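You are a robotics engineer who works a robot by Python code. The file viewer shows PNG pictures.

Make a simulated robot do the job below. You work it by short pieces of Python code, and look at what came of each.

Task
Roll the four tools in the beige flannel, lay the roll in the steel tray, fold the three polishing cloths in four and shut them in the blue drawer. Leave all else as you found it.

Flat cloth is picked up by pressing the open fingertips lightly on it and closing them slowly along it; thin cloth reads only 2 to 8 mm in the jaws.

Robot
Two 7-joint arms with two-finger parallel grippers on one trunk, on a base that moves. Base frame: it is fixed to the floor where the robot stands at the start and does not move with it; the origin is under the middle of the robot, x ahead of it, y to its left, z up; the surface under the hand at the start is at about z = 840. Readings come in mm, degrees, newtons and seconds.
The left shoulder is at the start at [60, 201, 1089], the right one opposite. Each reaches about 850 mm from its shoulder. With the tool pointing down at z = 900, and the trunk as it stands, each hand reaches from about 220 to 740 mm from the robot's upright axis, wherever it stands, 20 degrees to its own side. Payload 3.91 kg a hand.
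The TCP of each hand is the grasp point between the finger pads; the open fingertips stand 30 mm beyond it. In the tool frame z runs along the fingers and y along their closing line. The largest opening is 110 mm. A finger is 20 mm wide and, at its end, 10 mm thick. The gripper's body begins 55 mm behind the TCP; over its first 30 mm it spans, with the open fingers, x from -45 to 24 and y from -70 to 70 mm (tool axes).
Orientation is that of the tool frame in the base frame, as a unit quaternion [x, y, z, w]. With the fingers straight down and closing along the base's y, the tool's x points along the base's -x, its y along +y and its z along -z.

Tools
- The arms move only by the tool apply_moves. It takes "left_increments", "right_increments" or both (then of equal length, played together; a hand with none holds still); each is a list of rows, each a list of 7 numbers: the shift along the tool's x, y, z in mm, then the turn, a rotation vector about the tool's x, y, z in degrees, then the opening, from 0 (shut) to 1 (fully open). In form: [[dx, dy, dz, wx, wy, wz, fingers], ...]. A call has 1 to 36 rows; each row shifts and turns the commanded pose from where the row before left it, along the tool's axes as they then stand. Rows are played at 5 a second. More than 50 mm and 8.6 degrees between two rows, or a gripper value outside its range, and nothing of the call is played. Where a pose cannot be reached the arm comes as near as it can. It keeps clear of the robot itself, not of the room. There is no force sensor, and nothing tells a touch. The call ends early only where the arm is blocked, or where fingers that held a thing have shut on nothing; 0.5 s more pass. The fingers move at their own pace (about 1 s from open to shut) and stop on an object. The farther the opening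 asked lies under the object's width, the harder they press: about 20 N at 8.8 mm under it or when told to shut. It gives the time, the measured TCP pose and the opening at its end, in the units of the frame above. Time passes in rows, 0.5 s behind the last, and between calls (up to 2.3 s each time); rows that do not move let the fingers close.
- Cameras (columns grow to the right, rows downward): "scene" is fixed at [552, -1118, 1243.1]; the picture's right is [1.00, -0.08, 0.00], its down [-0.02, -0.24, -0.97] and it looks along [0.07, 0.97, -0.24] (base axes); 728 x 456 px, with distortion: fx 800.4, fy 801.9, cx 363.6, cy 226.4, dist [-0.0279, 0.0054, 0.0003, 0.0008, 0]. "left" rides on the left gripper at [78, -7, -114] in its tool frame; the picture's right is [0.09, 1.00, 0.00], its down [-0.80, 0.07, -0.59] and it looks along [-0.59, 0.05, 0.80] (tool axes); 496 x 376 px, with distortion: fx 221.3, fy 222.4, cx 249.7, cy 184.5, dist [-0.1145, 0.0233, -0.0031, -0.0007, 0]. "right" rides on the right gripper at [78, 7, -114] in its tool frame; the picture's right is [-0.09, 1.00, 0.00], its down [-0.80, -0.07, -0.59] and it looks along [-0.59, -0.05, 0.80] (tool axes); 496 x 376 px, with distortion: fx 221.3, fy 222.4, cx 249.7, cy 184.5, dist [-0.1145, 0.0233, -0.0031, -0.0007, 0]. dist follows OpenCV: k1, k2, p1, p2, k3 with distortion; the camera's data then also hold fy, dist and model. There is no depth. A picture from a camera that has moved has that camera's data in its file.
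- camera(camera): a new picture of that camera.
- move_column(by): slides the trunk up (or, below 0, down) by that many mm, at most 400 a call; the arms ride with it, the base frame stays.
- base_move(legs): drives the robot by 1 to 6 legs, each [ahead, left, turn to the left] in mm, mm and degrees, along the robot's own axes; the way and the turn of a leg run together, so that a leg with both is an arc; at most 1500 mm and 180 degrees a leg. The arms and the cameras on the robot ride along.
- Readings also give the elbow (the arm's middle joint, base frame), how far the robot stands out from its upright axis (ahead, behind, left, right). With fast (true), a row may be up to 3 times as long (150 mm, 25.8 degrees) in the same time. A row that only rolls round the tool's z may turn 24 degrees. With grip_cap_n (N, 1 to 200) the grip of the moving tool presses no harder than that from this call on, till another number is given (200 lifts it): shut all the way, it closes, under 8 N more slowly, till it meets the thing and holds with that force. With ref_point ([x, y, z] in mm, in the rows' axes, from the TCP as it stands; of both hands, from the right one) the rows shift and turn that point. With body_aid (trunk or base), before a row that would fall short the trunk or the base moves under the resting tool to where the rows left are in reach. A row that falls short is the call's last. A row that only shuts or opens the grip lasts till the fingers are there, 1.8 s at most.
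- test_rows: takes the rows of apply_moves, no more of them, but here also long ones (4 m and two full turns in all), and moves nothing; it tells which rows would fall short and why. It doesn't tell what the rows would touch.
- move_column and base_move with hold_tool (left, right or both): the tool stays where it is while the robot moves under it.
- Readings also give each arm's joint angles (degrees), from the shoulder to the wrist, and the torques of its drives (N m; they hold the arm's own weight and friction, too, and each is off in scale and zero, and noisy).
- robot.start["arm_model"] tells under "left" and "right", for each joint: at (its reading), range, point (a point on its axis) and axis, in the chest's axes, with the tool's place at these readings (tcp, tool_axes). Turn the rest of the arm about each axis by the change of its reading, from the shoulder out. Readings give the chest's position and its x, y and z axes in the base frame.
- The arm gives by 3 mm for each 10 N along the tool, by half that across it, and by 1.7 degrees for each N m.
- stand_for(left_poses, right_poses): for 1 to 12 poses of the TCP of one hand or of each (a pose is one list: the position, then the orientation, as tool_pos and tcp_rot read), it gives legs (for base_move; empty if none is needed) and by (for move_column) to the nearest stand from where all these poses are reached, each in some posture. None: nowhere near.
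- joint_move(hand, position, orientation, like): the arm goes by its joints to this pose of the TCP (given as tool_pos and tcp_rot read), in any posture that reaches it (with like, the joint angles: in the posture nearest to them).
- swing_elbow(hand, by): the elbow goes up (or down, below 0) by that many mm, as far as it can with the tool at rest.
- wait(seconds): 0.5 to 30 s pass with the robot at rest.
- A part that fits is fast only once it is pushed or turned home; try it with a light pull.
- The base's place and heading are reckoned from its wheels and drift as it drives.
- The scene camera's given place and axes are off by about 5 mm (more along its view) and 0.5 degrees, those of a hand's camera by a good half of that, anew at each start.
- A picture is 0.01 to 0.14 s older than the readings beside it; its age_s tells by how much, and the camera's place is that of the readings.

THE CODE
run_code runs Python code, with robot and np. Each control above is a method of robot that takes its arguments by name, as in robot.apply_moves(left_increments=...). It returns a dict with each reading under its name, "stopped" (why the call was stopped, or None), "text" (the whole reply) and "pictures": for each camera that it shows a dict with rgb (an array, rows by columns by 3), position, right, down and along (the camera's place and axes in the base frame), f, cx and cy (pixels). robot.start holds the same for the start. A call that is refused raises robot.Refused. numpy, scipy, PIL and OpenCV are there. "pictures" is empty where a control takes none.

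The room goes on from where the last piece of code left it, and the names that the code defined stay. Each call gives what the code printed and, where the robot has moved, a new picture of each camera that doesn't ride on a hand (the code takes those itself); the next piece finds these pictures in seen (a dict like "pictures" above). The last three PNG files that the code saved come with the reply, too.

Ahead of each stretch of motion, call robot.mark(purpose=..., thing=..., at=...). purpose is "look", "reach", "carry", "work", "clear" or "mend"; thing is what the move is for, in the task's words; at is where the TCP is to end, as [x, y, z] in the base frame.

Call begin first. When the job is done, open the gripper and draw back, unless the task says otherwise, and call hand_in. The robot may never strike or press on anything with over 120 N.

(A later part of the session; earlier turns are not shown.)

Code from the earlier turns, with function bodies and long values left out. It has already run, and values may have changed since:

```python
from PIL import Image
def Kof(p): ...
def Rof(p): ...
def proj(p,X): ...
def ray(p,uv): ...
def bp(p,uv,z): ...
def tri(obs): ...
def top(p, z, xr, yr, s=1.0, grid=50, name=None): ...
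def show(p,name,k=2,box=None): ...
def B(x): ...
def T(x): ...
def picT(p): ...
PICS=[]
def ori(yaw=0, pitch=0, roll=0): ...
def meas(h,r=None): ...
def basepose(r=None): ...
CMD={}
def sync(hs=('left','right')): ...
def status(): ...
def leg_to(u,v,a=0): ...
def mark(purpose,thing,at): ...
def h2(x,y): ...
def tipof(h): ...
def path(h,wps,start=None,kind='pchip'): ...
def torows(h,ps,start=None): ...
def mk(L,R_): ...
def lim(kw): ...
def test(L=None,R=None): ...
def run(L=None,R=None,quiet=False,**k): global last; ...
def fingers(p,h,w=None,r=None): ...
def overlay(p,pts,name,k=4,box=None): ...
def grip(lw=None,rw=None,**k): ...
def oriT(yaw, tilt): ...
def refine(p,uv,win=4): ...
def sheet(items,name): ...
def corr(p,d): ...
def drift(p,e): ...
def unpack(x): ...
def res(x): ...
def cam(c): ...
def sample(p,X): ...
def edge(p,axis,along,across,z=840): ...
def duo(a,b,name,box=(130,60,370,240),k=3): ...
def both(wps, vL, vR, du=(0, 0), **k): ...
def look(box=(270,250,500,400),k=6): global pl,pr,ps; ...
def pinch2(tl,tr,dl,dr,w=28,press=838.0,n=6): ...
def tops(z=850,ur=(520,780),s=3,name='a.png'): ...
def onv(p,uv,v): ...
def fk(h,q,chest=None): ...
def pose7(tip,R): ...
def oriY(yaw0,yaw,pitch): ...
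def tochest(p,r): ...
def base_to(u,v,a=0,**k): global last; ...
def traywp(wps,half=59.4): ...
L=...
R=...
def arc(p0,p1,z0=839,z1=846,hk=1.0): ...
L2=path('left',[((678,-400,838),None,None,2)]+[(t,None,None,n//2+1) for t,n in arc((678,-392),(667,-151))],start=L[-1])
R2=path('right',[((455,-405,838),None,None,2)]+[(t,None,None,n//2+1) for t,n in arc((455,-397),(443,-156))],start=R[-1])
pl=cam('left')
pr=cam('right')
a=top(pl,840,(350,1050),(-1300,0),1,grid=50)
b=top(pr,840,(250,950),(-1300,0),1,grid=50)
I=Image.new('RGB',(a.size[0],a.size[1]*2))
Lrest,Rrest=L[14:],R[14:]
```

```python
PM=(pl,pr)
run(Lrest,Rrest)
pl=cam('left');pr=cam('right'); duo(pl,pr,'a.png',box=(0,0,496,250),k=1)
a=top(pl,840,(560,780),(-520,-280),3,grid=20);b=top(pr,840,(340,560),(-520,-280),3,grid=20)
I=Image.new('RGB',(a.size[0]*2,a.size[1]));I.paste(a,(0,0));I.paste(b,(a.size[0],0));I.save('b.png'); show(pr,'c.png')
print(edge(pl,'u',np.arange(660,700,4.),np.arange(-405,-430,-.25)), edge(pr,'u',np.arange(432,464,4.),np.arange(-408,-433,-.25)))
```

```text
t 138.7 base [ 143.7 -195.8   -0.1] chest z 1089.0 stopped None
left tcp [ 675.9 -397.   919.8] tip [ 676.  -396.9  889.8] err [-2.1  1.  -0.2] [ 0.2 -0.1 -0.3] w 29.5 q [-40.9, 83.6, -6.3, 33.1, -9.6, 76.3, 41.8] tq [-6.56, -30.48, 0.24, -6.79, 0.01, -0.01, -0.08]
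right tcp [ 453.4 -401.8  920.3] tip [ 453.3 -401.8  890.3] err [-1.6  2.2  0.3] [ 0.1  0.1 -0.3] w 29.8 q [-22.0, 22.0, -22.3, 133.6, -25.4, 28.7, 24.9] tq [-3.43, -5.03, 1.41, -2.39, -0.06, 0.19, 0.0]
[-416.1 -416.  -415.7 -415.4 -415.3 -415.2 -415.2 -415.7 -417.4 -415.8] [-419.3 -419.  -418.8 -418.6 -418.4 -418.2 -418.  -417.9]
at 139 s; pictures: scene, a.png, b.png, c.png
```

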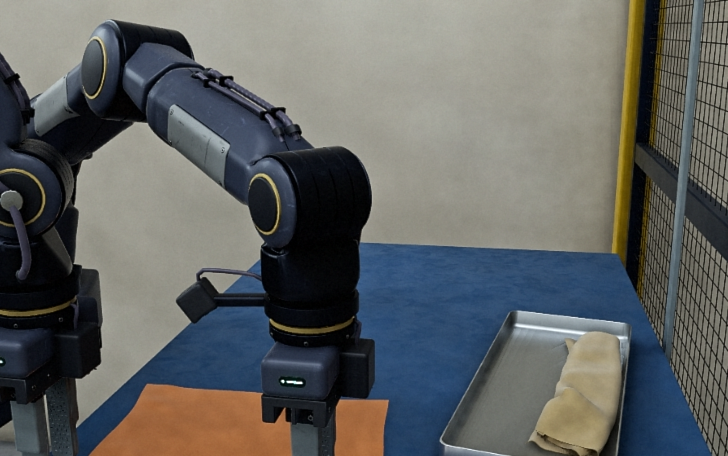

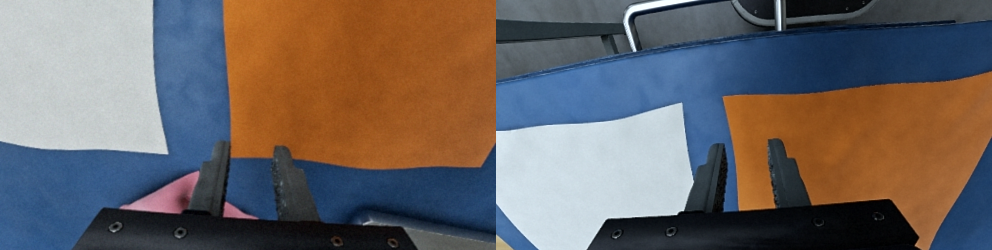

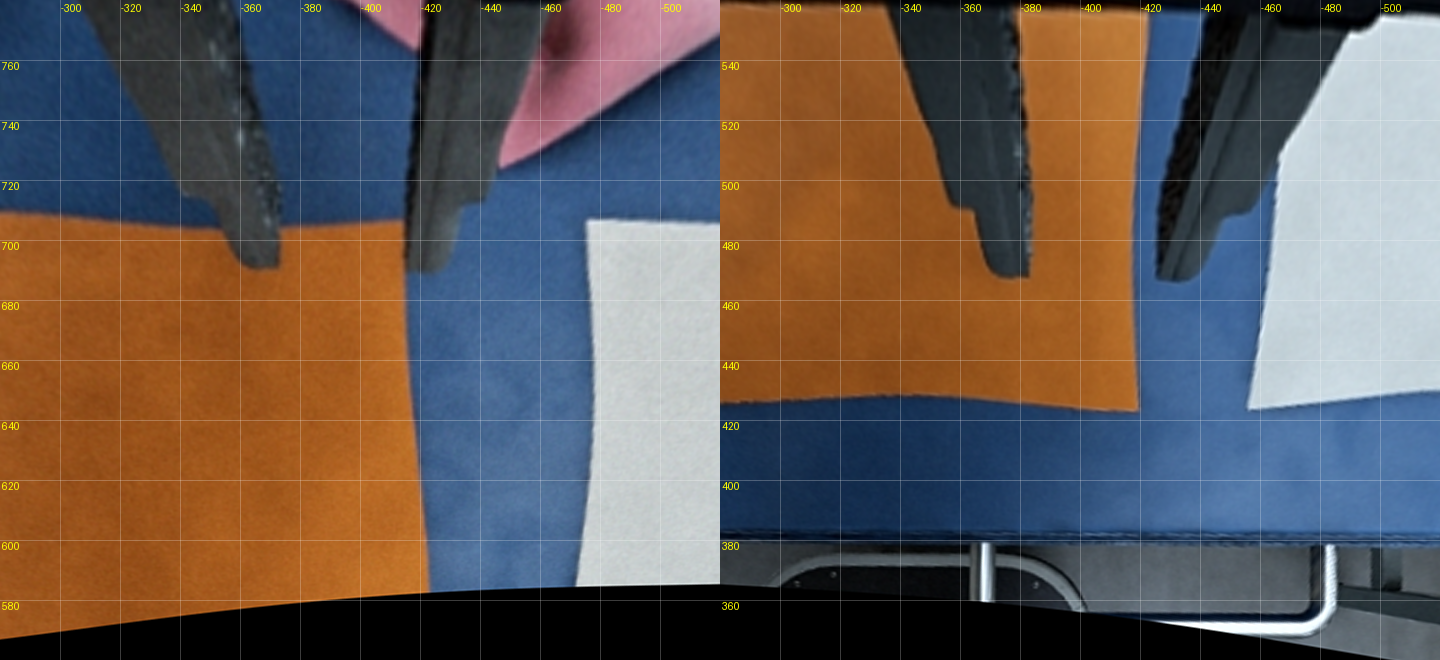

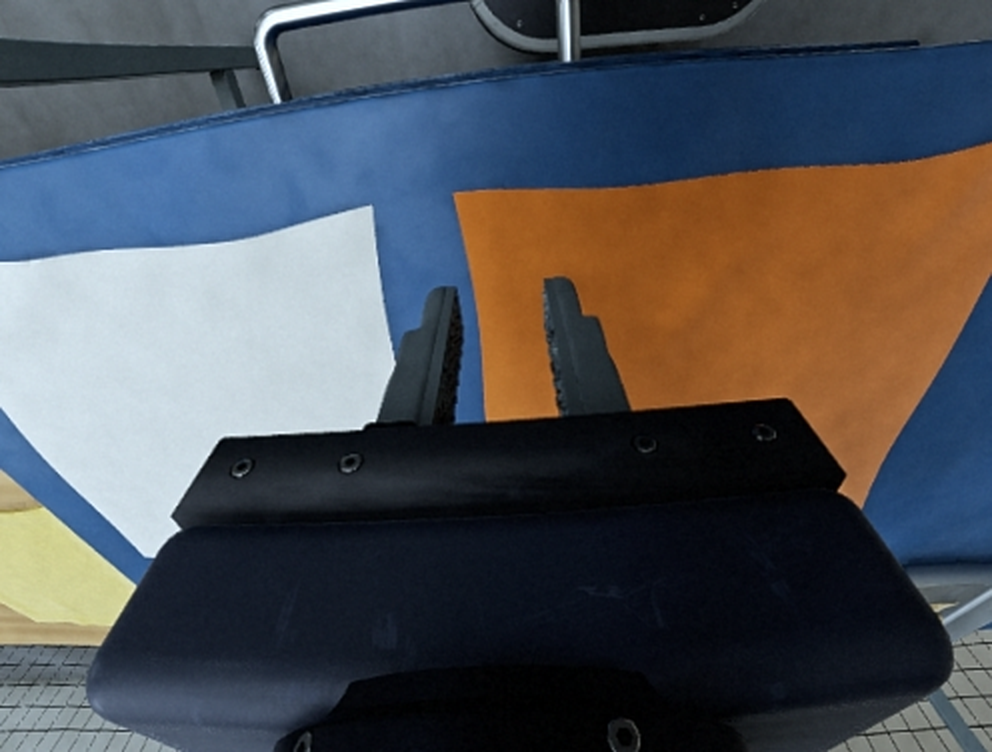

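```python
def off(h): return (CMD[h][0]-meas(h)[0])[:2]
tl=np.array([680,-415.3+11])+off('left'); tr=np.array([450,-418.3+11])+off('right')
mark('reach','orange polishing cloth',[680,-392,868])
pinch2(tl,tr,(0,1),(0,1))
def look2(k=2):
    global pl,pr
    pl=cam('left');pr=cam('right'); duo(pl,pr,'a.png',box=(70,0,430,250),k=k)
look2()
```

```text
t 142.1 base [ 143.7 -195.8   -0.1] chest z 1089.0 stopped None
left tcp [ 680.1 -393.2  871.7] tip [ 680.1 -393.3  841.7] err [-1.9  0.1  2.9] [-0.1 -0.  -0.2] w 2.0 q [-39.1, 87.9, -6.4, 32.9, -9.6, 71.9, 41.3] tq [-4.24, -25.77, -0.64, -5.78, -0.46, -0.49, -0.09]
right tcp [ 451.2 -395.8  871.2] tip [ 451.4 -395.6  841.2] err [-0.4  1.7  2.7] [ 0.3 -0.3 -0.3] w 4.5 q [-20.6, 33.4, -24.0, 134.6, -26.6, 15.6, 27.0] tq [-2.92, -4.15, 1.32, 1.32, 0.21, 0.68, -0.04]
at 142 s; pictures: scene, a.png
```

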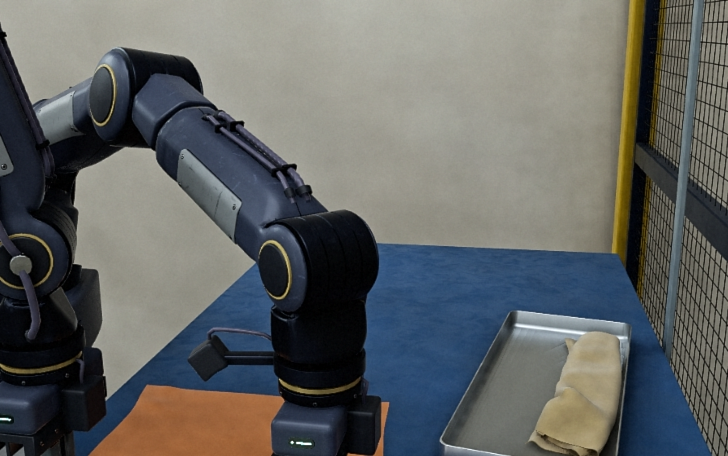

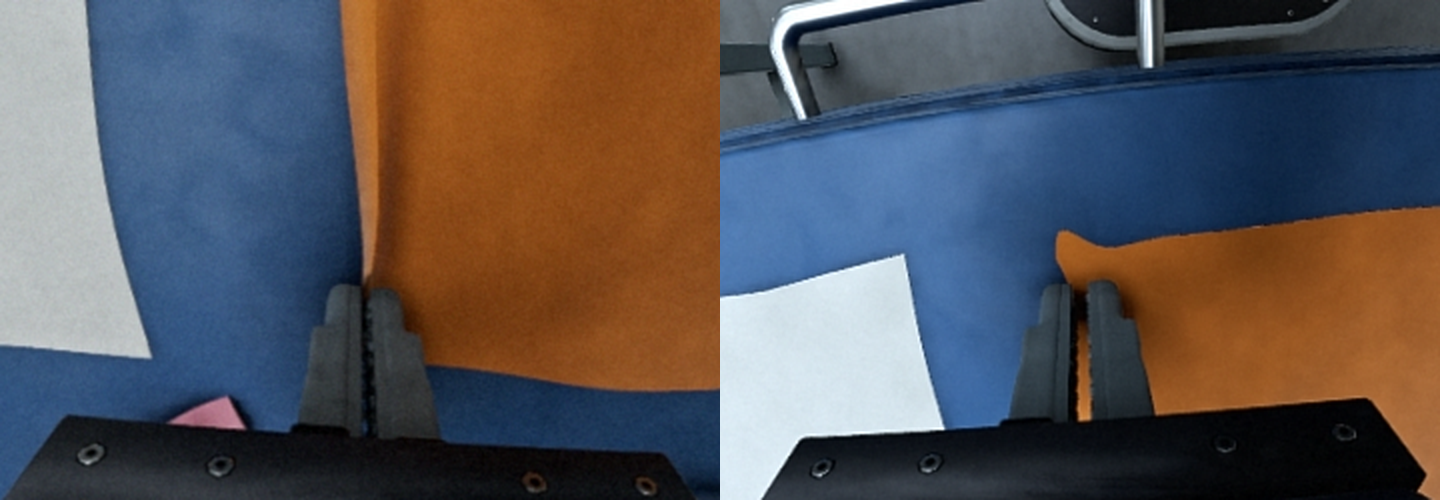

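```python
oL,oR=np.array([1.9,-0.5]),np.array([1.2,-1.8])
L=path('left',[(t,None,0,n) for t,n in arc(tipof('left')[:2],np.array([670,-157])+oL,z1=849)])
R=path('right',[(t,None,0,n) for t,n in arc(tipof('right')[:2],np.array([440,-160])+oR,z1=849)])
r=test(L,R)
mark('work','orange polishing cloth',[670,-157,879])
run(L,R)
look2()
def tops2(z,urL,urR,vr,s=3,name='b.png'):
    a=top(pl,z,urL,vr,s,grid=20);b=top(pr,z,urR,vr,s,grid=20)
    I=Image.new('RGB',(a.size[0]*2,max(a.size[1],b.size[1])));I.paste(a,(0,0));I.paste(b,(a.size[0],0));I.save(name)
tops2(842,(540,760),(370,590),(-320,-80))
```

```text
{'left_increments': (np.float64(20.5), np.float64(0.0), 18), 'right_increments': (np.float64(20.5), np.float64(0.0), 18)}
every row is in reach
STOPPED time: 143.4
left_tool_pos: [570.6, -505.8, 923.6]
left_tcp_rot: [0.137, 0.991, 0.001, 0.0]
left_width: 2.0
left_joint angles: [-38.3, 75.3, -7.0, 47.6, -10.1, 69.4, 39.4]
left_joint torques: [-6.76, -29.65, 0.14, -6.48, -0.02, -0.05, -0.04]
left_elbow: [401.0, -265.0, 1239.0]
right_tool_pos: [346.3, -451.3, 924.6]
right_tcp_rot: [0.137, 0.991, 0.003, 0.0]
right_width: 0.0
right_joint angles: [-32.1, 24.9, -21.2, 133.8, -22.4, 28.9, 33.6]
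right_joint torques: [-2.6, -4.43, 1.68, -2.91, 0.11, 0.01, -0.07]
right_elbow: [199.0, -498.0, 1403.0]
left joints allow a turn about the tool's z of: [230.0, -150.0]
right joints allow a turn about the tool's z of: [220.0, -240.0]
trunk travel left (down, up): [-533.0, 57.0]
robot x, y, heading: [90.4, -225.5, -14.6]
stands out: [590.0, 290.0, 300.0, 300.0]
chest position: [86.5, -225.6, 1088.9]
chest axes: [[0.9673, -0.2537, -0.0021], [0.2537, 0.9673, 0.001], [0.0018, -0.0015, 1.0]]
stopped in row 4 (right hand): the held thing left the tool; the commanded pose is now the measured one
t 143.4 base [ 143.8 -195.8   -0.1] chest z 1088.9 stopped stopped in row 4 (right hand): the held thing left the tool; the commanded pose is now the measured one
left tcp [ 678.8 -347.3  923.6] tip [ 678.8 -347.2  893.6] err [0. 0. 0.] [0. 0. 0.] w 2.0 q [-38.3, 75.3, -7.0, 47.6, -10.1, 69.4, 39.4] tq [-6.76, -29.65, 0.14, -6.48, -0.02, -0.05, -0.04]
right tcp [ 448.  -350.5  924.6] tip [ 448.  -350.4  894.6] err [0. 0. 0.] [0. 0. 0.] w 0.0 q [-32.1, 24.9, -21.2, 133.8, -22.4, 28.9, 33.6] tq [-2.6, -4.43, 1.68, -2.91, 0.11, 0.01, -0.07]
at 143 s; pictures: scene, a.png, b.png
```

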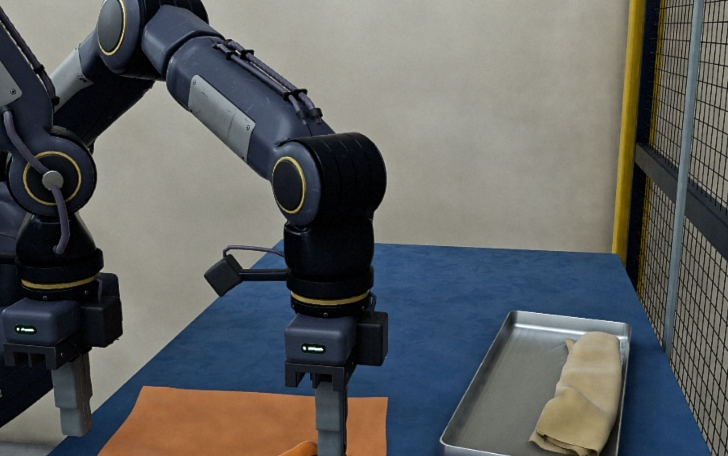

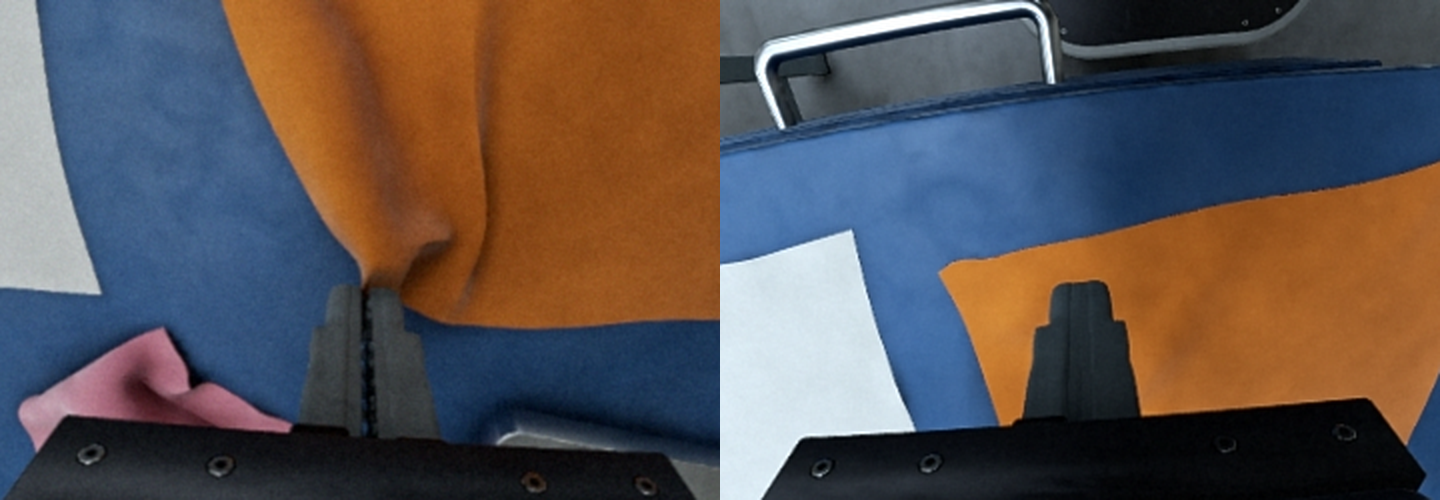

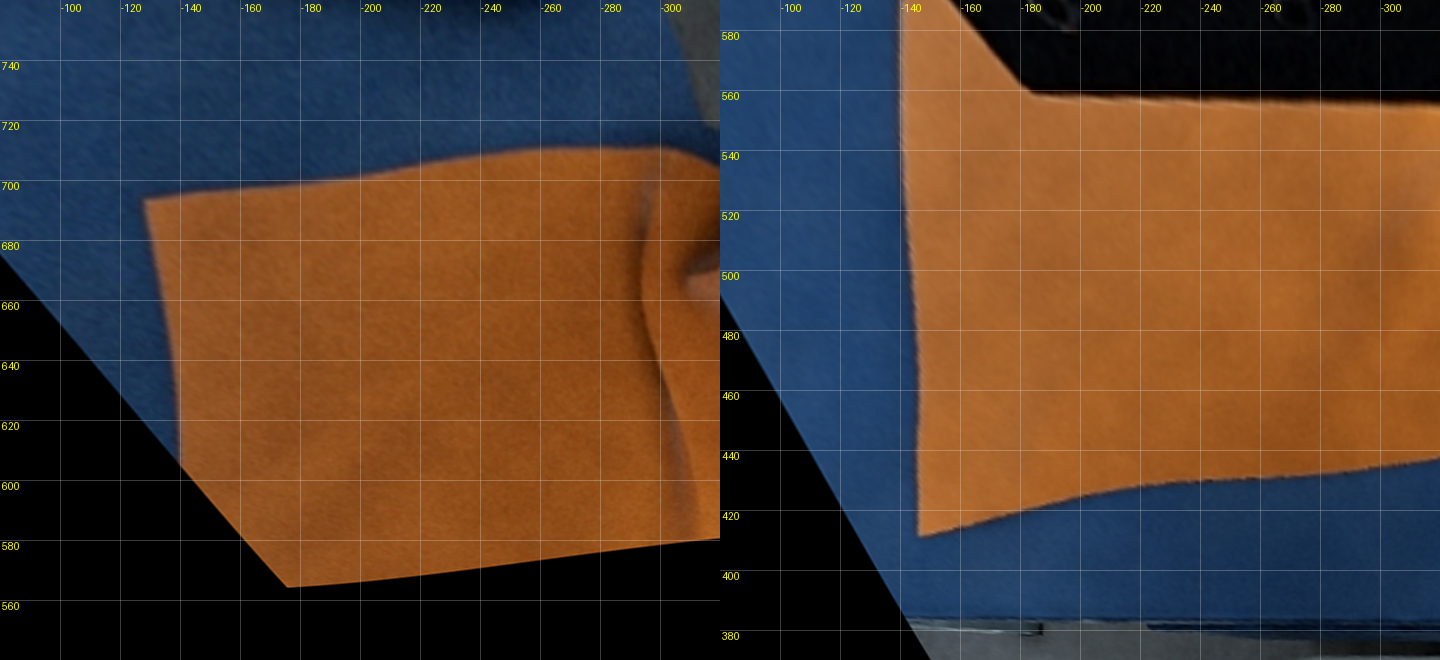

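```python
tops2(841,(540,760),(370,590),(-500,-260))
show(pr,'c.png',5,(130,80,330,220))
show(PICS[-4],'d.png',6,(180,90,320,200))
```

```text
at 143 s; pictures: b.png, c.png, d.png
```

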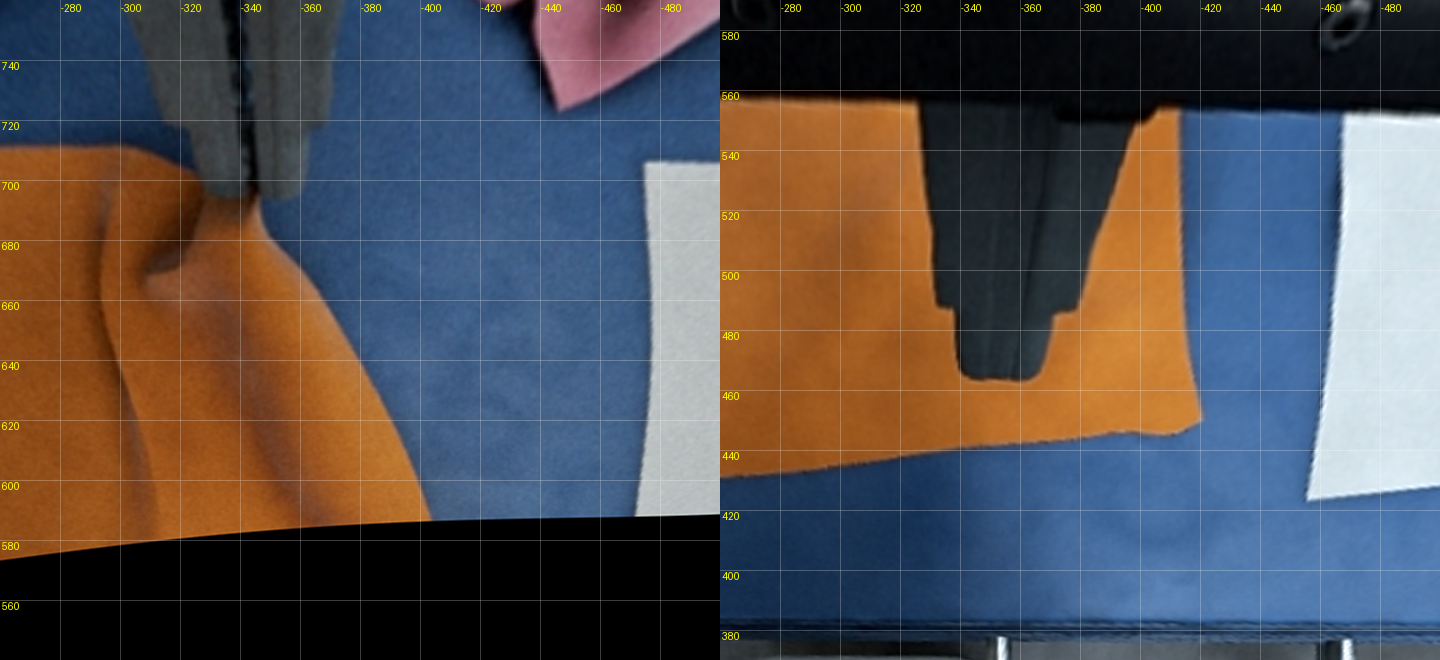

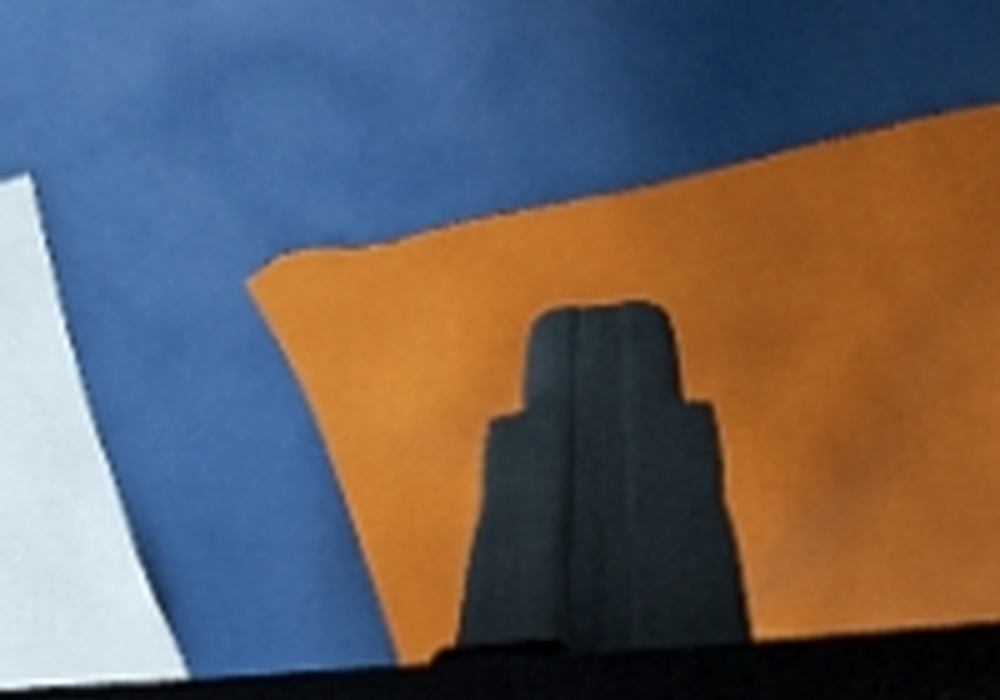

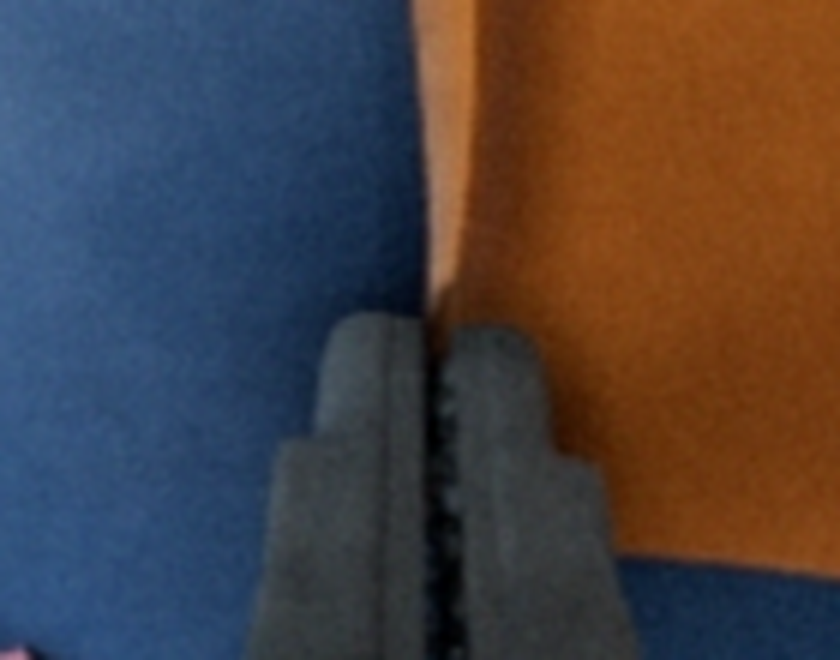

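```python
e=edge(pr,'u',np.arange(464,486,4.),np.arange(-402,-428,-.25),z=841); print(e)
mark('mend','orange polishing cloth',[474,-382,868])
tr=np.array([474,e.mean()+15])
R=path('right',[((466,-385,880),ori(1),30,3),((*tr,856),ori(2),36,3),((*tr,838.3),None,36,3)])
R+=path('right',[(None,None,None,1),((tr[0],tr[1]+16,838.5),None,0,10),(None,None,0,4)],start=R[-1],kind='lin')
run(None,R)
pr=cam('right'); show(pr,'a.png',6,(180,90,320,200))
```

```text
[-417.9 -417.1 -416.3 -415.7 -415.4 -415.2]
t 148.3 base [ 143.8 -195.8   -0.1] chest z 1089.0 stopped None
left tcp [ 678.5 -347.3  923.8] tip [ 678.5 -347.2  893.8] err [-0.3  0.   0.2] [ 0.  -0.   0.1] w 2.0 q [-38.3, 75.2, -7.0, 47.6, -10.1, 69.4, 39.4] tq [-6.68, -28.71, 0.45, -6.64, 0.0, 0.03, -0.06]
right tcp [ 474.5 -385.6  871. ] tip [ 474.5 -385.6  841. ] err [ 0.5 -0.4  2.5] [ 0.1  0.  -0.3] w 2.2 q [-20.5, 35.3, -21.7, 129.9, -24.1, 19.0, 23.4] tq [-3.38, -4.92, 1.57, -0.73, 0.13, -0.06, -0.03]
at 148 s; pictures: scene, a.png
```

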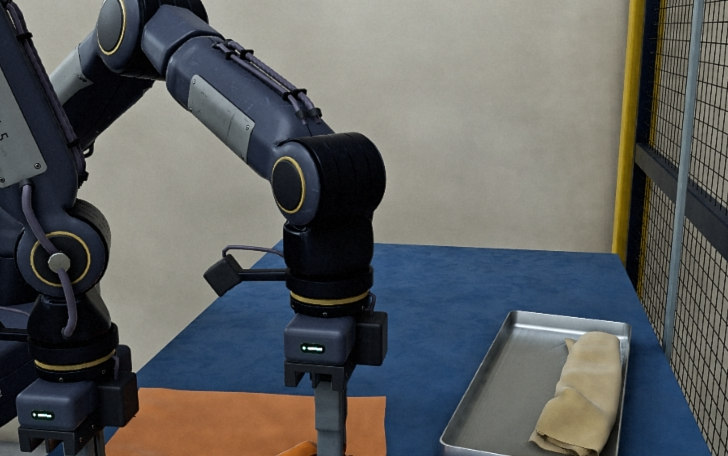

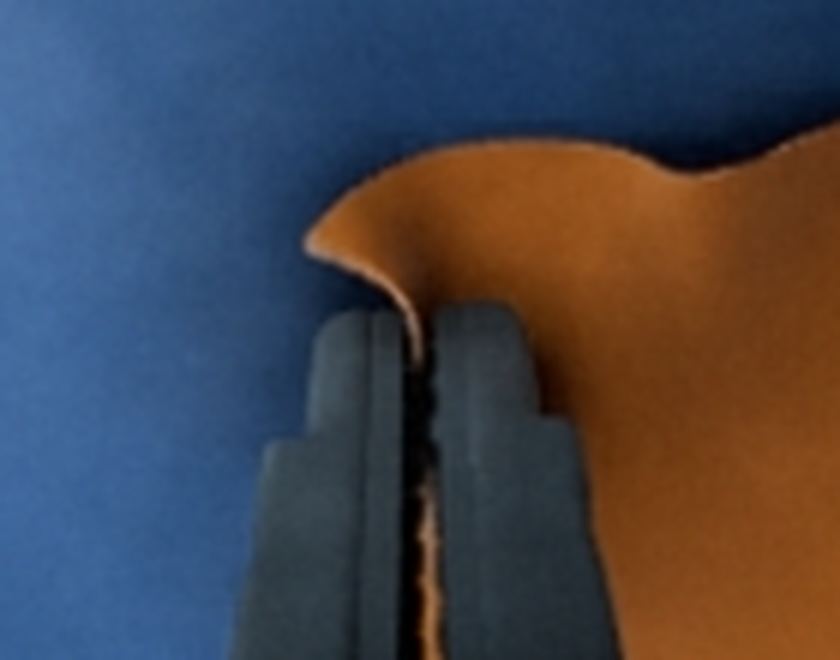

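```python
ps=cam('scene'); cNL=bp(ps,refine(ps,(139,388)),840)[0]; cFL=bp(ps,refine(ps,(386,397)),840)[0]; print(cNL,cFL)
d=(cFL-cNL)[:2]; d/=np.linalg.norm(d)
TL=cFL[:2]-27*d+[0,-4-18]; TR=cNL[:2]+27*d+[0,-1-22]; print(TL,TR,np.linalg.norm(TL-TR))
aL=arc((680,-393),TL,z1=849); aR=arc((450,-393),TR,z1=849)
L=path('left',[(None,None,0,2),((679,-343,897),None,0,3)]+[(t,None,0,n) for t,n in aL[2:]])
R=path('right',[((470,-378,856),ori(1),0,2),((451,-343,897),ori(-2),0,3)]+[(t,None,0,n) for t,n in aR[2:]])
r=test(L,R)
mark('work','orange polishing cloth',[*TL,879])
run(L,R)
look2(); tops2(842,(540,760),(370,590),(-320,-80))
```

```text
[ 409.  -150.8  840. ] [ 692.6 -124.9  840. ]
[ 665.7 -149.3] [ 435.8 -171.3] 230.90364243500346
{'left_increments': (np.float64(32.5), np.float64(0.0), 18), 'right_increments': (np.float64(23.3), np.float64(1.0), 18)}
every row is in reach
t 153.0 base [ 143.8 -195.8   -0.1] chest z 1089.0 stopped None
left tcp [ 664.9 -149.2  879. ] tip [ 664.9 -149.2  849. ] err [-0.8  0.2  0. ] [-0.1 -0.   0.1] w 2.0 q [-23.7, 57.9, -10.5, 82.4, -14.0, 47.1, 26.9] tq [-6.5, -23.48, 0.37, -5.63, -0.06, -0.22, -0.08]
right tcp [ 436.7 -171.9  878.4] tip [ 436.7 -171.9  848.4] err [ 0.8 -0.6 -0.6] [ 0.1  0.  -0.2] w 2.2 q [-52.5, 49.5, -12.8, 119.7, -11.3, 25.6, 55.7] tq [-2.94, -8.78, 0.99, -1.97, -0.02, 0.22, -0.06]
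at 153 s; pictures: scene, a.png, b.png
```

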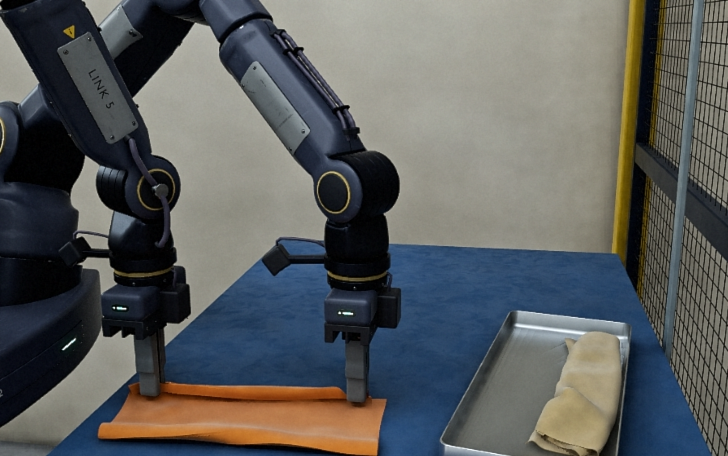

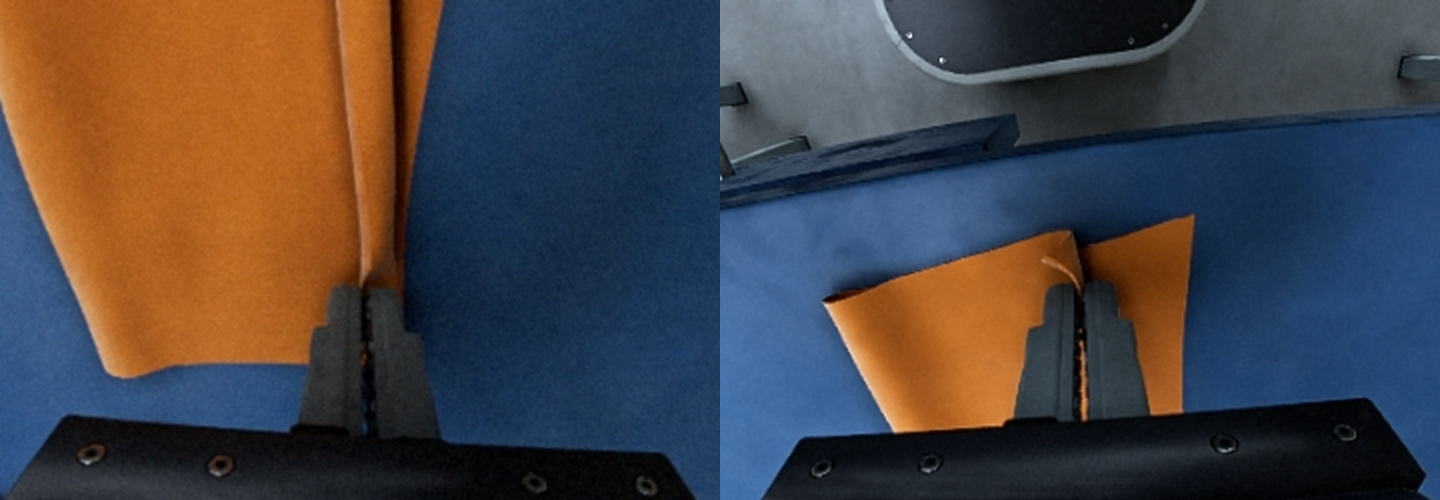

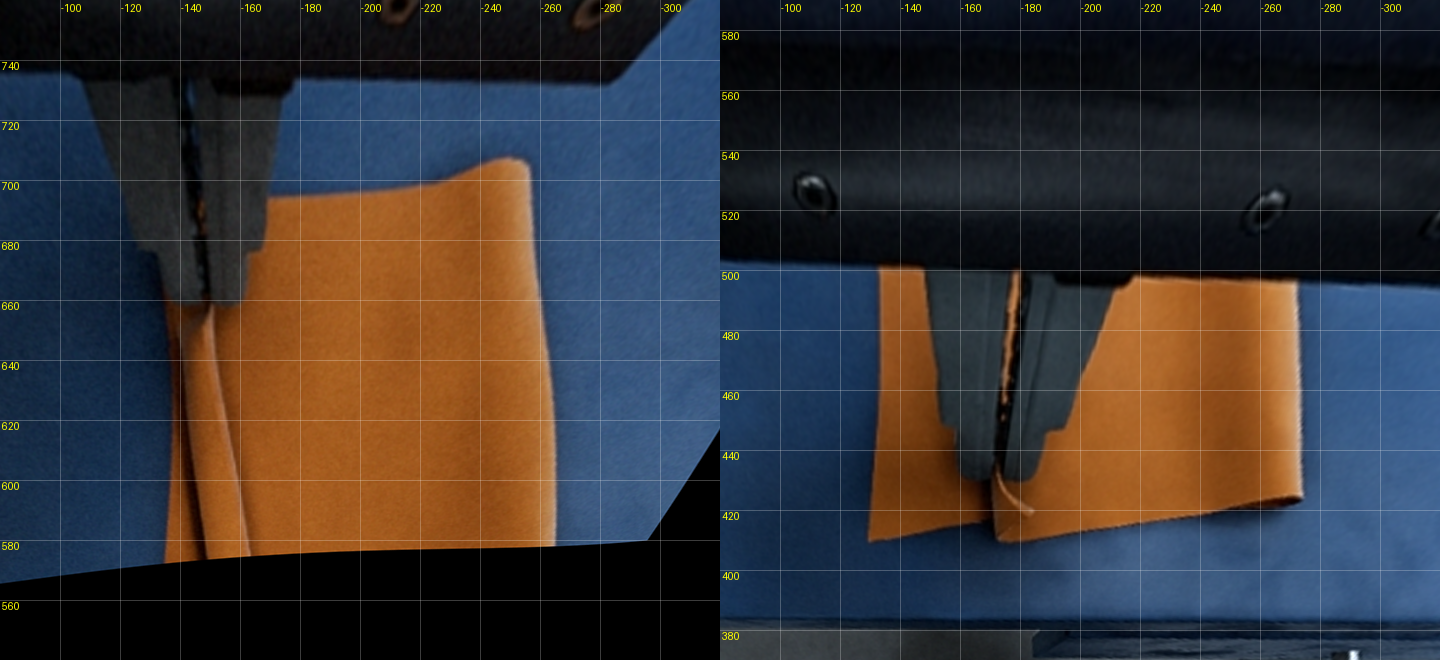

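```python
def release(h,xy,d,z=846.5,w=22,sw=32):
    xy=np.array(xy,float); d=np.array(d,float)
    W=[((*xy,z+1),None,0,3),((*xy,z),None,w,3),((*xy,z),None,w,1),((*(xy+d*sw),z),None,w,4),((*(xy+d*(sw+4)),z+28),None,w+6,2)]
    return path(h,W)
L=release('left',(666.5,-160),(0,1)); R=release('right',(436,-158.5),(0,1),z=847)
mark('work','orange polishing cloth',[666,-124,905])
run(L,R)
look2(); tops2(842,(540,760),(370,590),(-320,-80)); show(cam('scene'),'c.png',4,(80,340,420,456))
```

```text
t 161.1 base [ 143.7 -195.8   -0.1] chest z 1089.0 stopped None
left tcp [ 666.3 -123.5  904.9] tip [ 666.3 -123.6  874.9] err [-0.3  0.5  0.4] [-0.2 -0.   0.1] w 27.8 q [-22.1, 53.3, -10.7, 83.9, -14.2, 49.4, 24.2] tq [-6.23, -22.38, 0.88, -5.67, 0.04, 0.14, -0.14]
right tcp [ 436.4 -122.6  905.1] tip [ 436.6 -122.6  875.1] err [ 0.4 -0.1  0.1] [ 0.  -0.2 -0.2] w 28.5 q [-57.4, 49.7, -11.0, 112.3, -8.7, 34.0, 58.9] tq [-2.43, -9.03, 1.26, -3.85, 0.03, 0.22, -0.08]
at 161 s; pictures: scene, a.png, b.png, c.png
```

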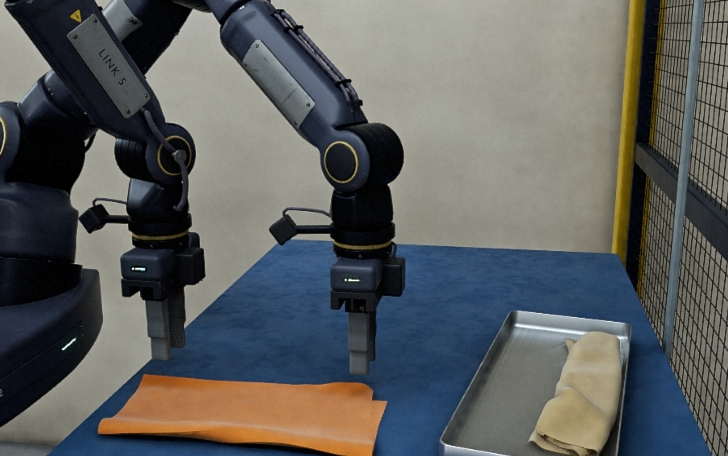

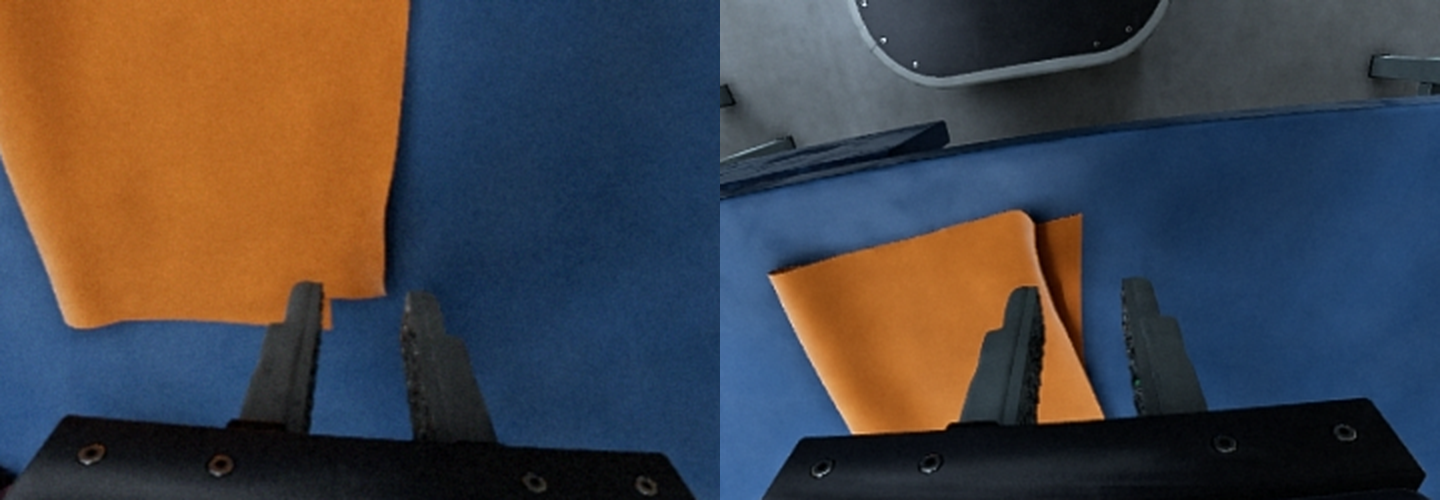

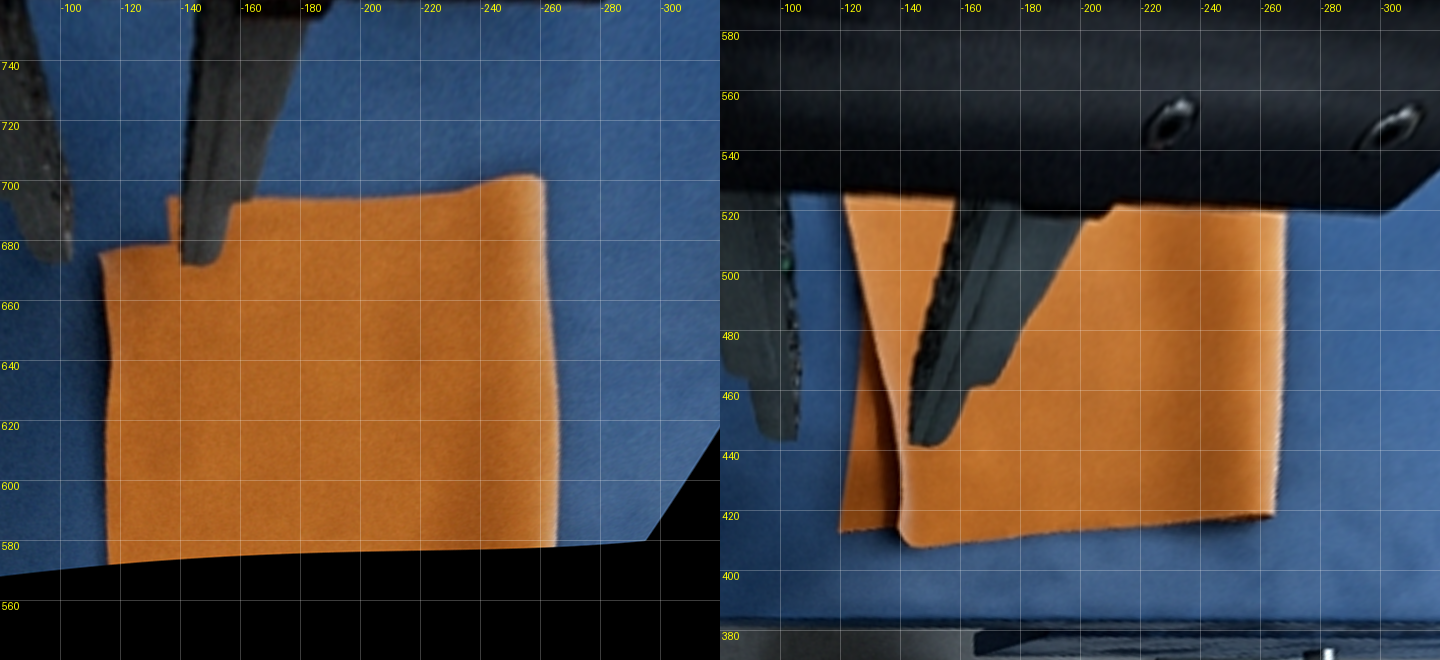

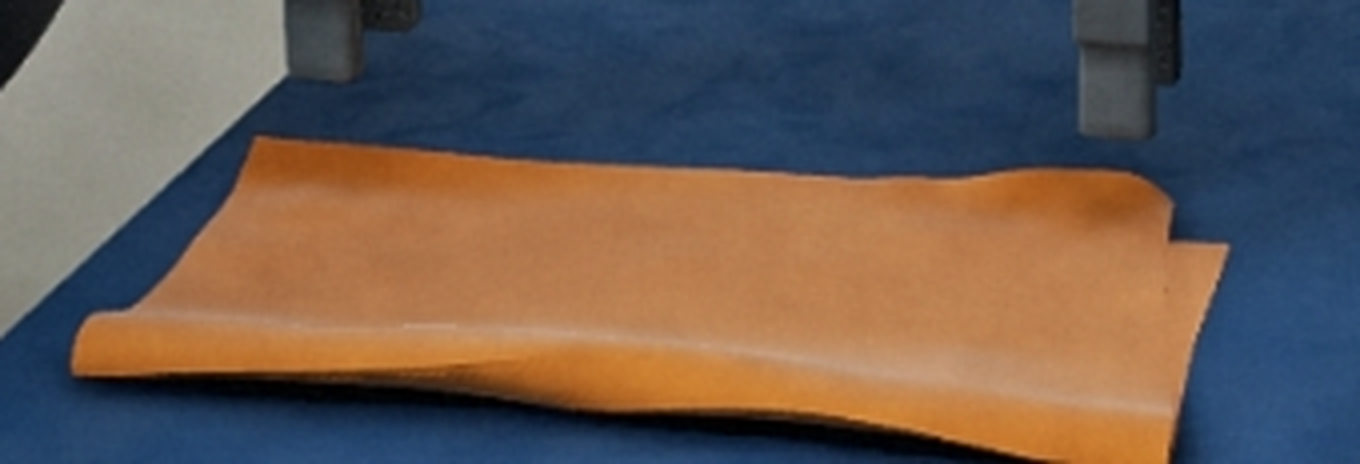

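```python
def enh(p,box,k,name,gamma=1.0):
    im=p['rgb'][box[1]:box[3],box[0]:box[2]].astype(float); lo,hi=np.percentile(im,0.5),np.percentile(im,99.8)
    im=(np.clip((im-lo)/(hi-lo),0,1)**gamma*255).astype(np.uint8)
    Image.fromarray(im).resize((im.shape[1]*k,im.shape[0]*k),Image.BICUBIC).save(name)
def avg(c,n=6):
    ps_=[cam(c) for i in range(n)]; q=dict(ps_[0]); q['rgb']=np.mean([p['rgb'] for p in ps_],0).round().astype(np.uint8); del PICS[-n:]; return q
pl=avg('left');ps=avg('scene')
enh(pl,(170,80,300,190),10,'a.png'); enh(ps,(300,365,400,425),12,'b.png')
```

```text
at 161 s; pictures: a.png, b.png
```

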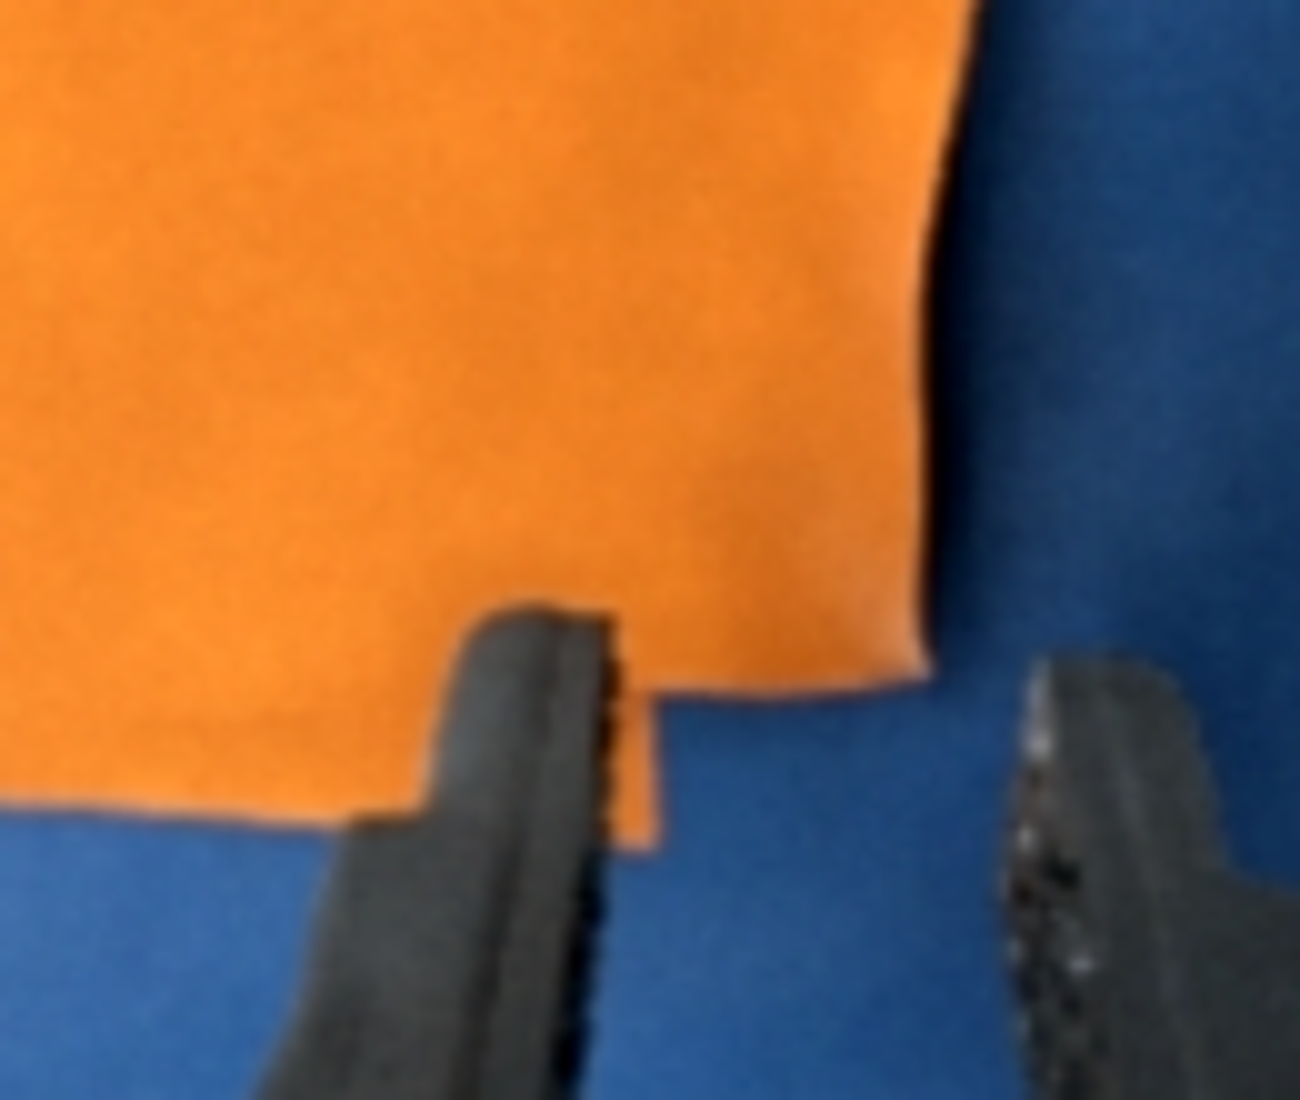

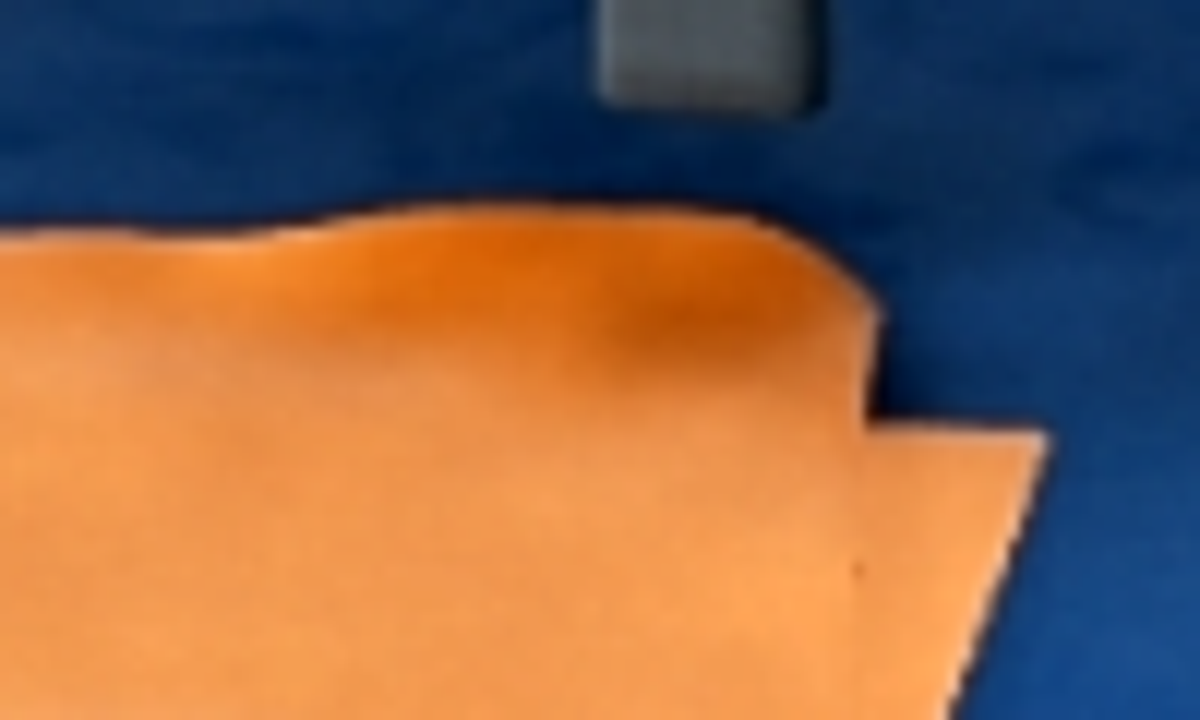

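```python
pr=avg('right')
print(tri([(ps,(143.5,374.3)),(pr,(70+(1022-720)/2,209/2))]))
for uv in [(160,375.2),(175,376.5),(345,381.5),(360,382.5)]: print(uv,onv(ps,uv,-138 if uv[0]<200 else -117).round())
mark('mend','orange polishing cloth',[655,-135,873])
L=path('left',[((655.5,-123.5,856),None,26,2),((655.5,-123.5,841.3),None,26,3),(None,None,None,1)])
L+=path('left',[((655.5,-134.5,841.8),None,0,7),(None,None,0,3)],start=L[-1],kind='lin')
R=path('right',[((430,-139,868),None,26,2),((429,-141,845.3),None,26,3),(None,None,None,1)])
R+=path('right',[((429,-143,845.3),None,0,7),(None,None,0,3)],start=R[-1],kind='lin')
run(L,R)
pl=cam('left');pr=cam('right'); duo(pl,pr,'a.png',box=(170,70,330,200),k=4); show(cam('scene'),'c.png',4,(80,340,420,456))
```

```text
(array([ 407.5, -140.2,  850.5]), [array([-1.8,  0.5]), array([1.7, 2.2])])
(160, 375.2) [[ 429. -138.  851.]]
(175, 376.5) [[ 448. -138.  851.]]
(345, 381.5) [[ 645. -117.  850.]]
(360, 382.5) [[ 662. -117.  850.]]
t 164.3 base [ 143.7 -195.8   -0.1] chest z 1089.0 stopped None
left tcp [ 654.9 -134.4  872.1] tip [ 654.9 -134.4  842.1] err [-0.6  0.1  0.3] [-0.1 -0.   0.2] w 1.8 q [-22.8, 56.7, -11.1, 86.1, -14.4, 44.3, 26.3] tq [-6.03, -22.31, 0.67, -4.75, -0.01, -0.03, -0.09]
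right tcp [ 429.9 -143.5  874.8] tip [ 429.9 -143.6  844.8] err [ 0.9 -0.5 -0.5] [-0.2  0.1 -0.2] w 1.8 q [-55.7, 52.5, -11.7, 116.3, -9.4, 27.2, 58.2] tq [-3.07, -8.73, 1.16, -2.81, 0.0, 0.12, -0.05]
at 164 s; pictures: scene, a.png, c.png
```

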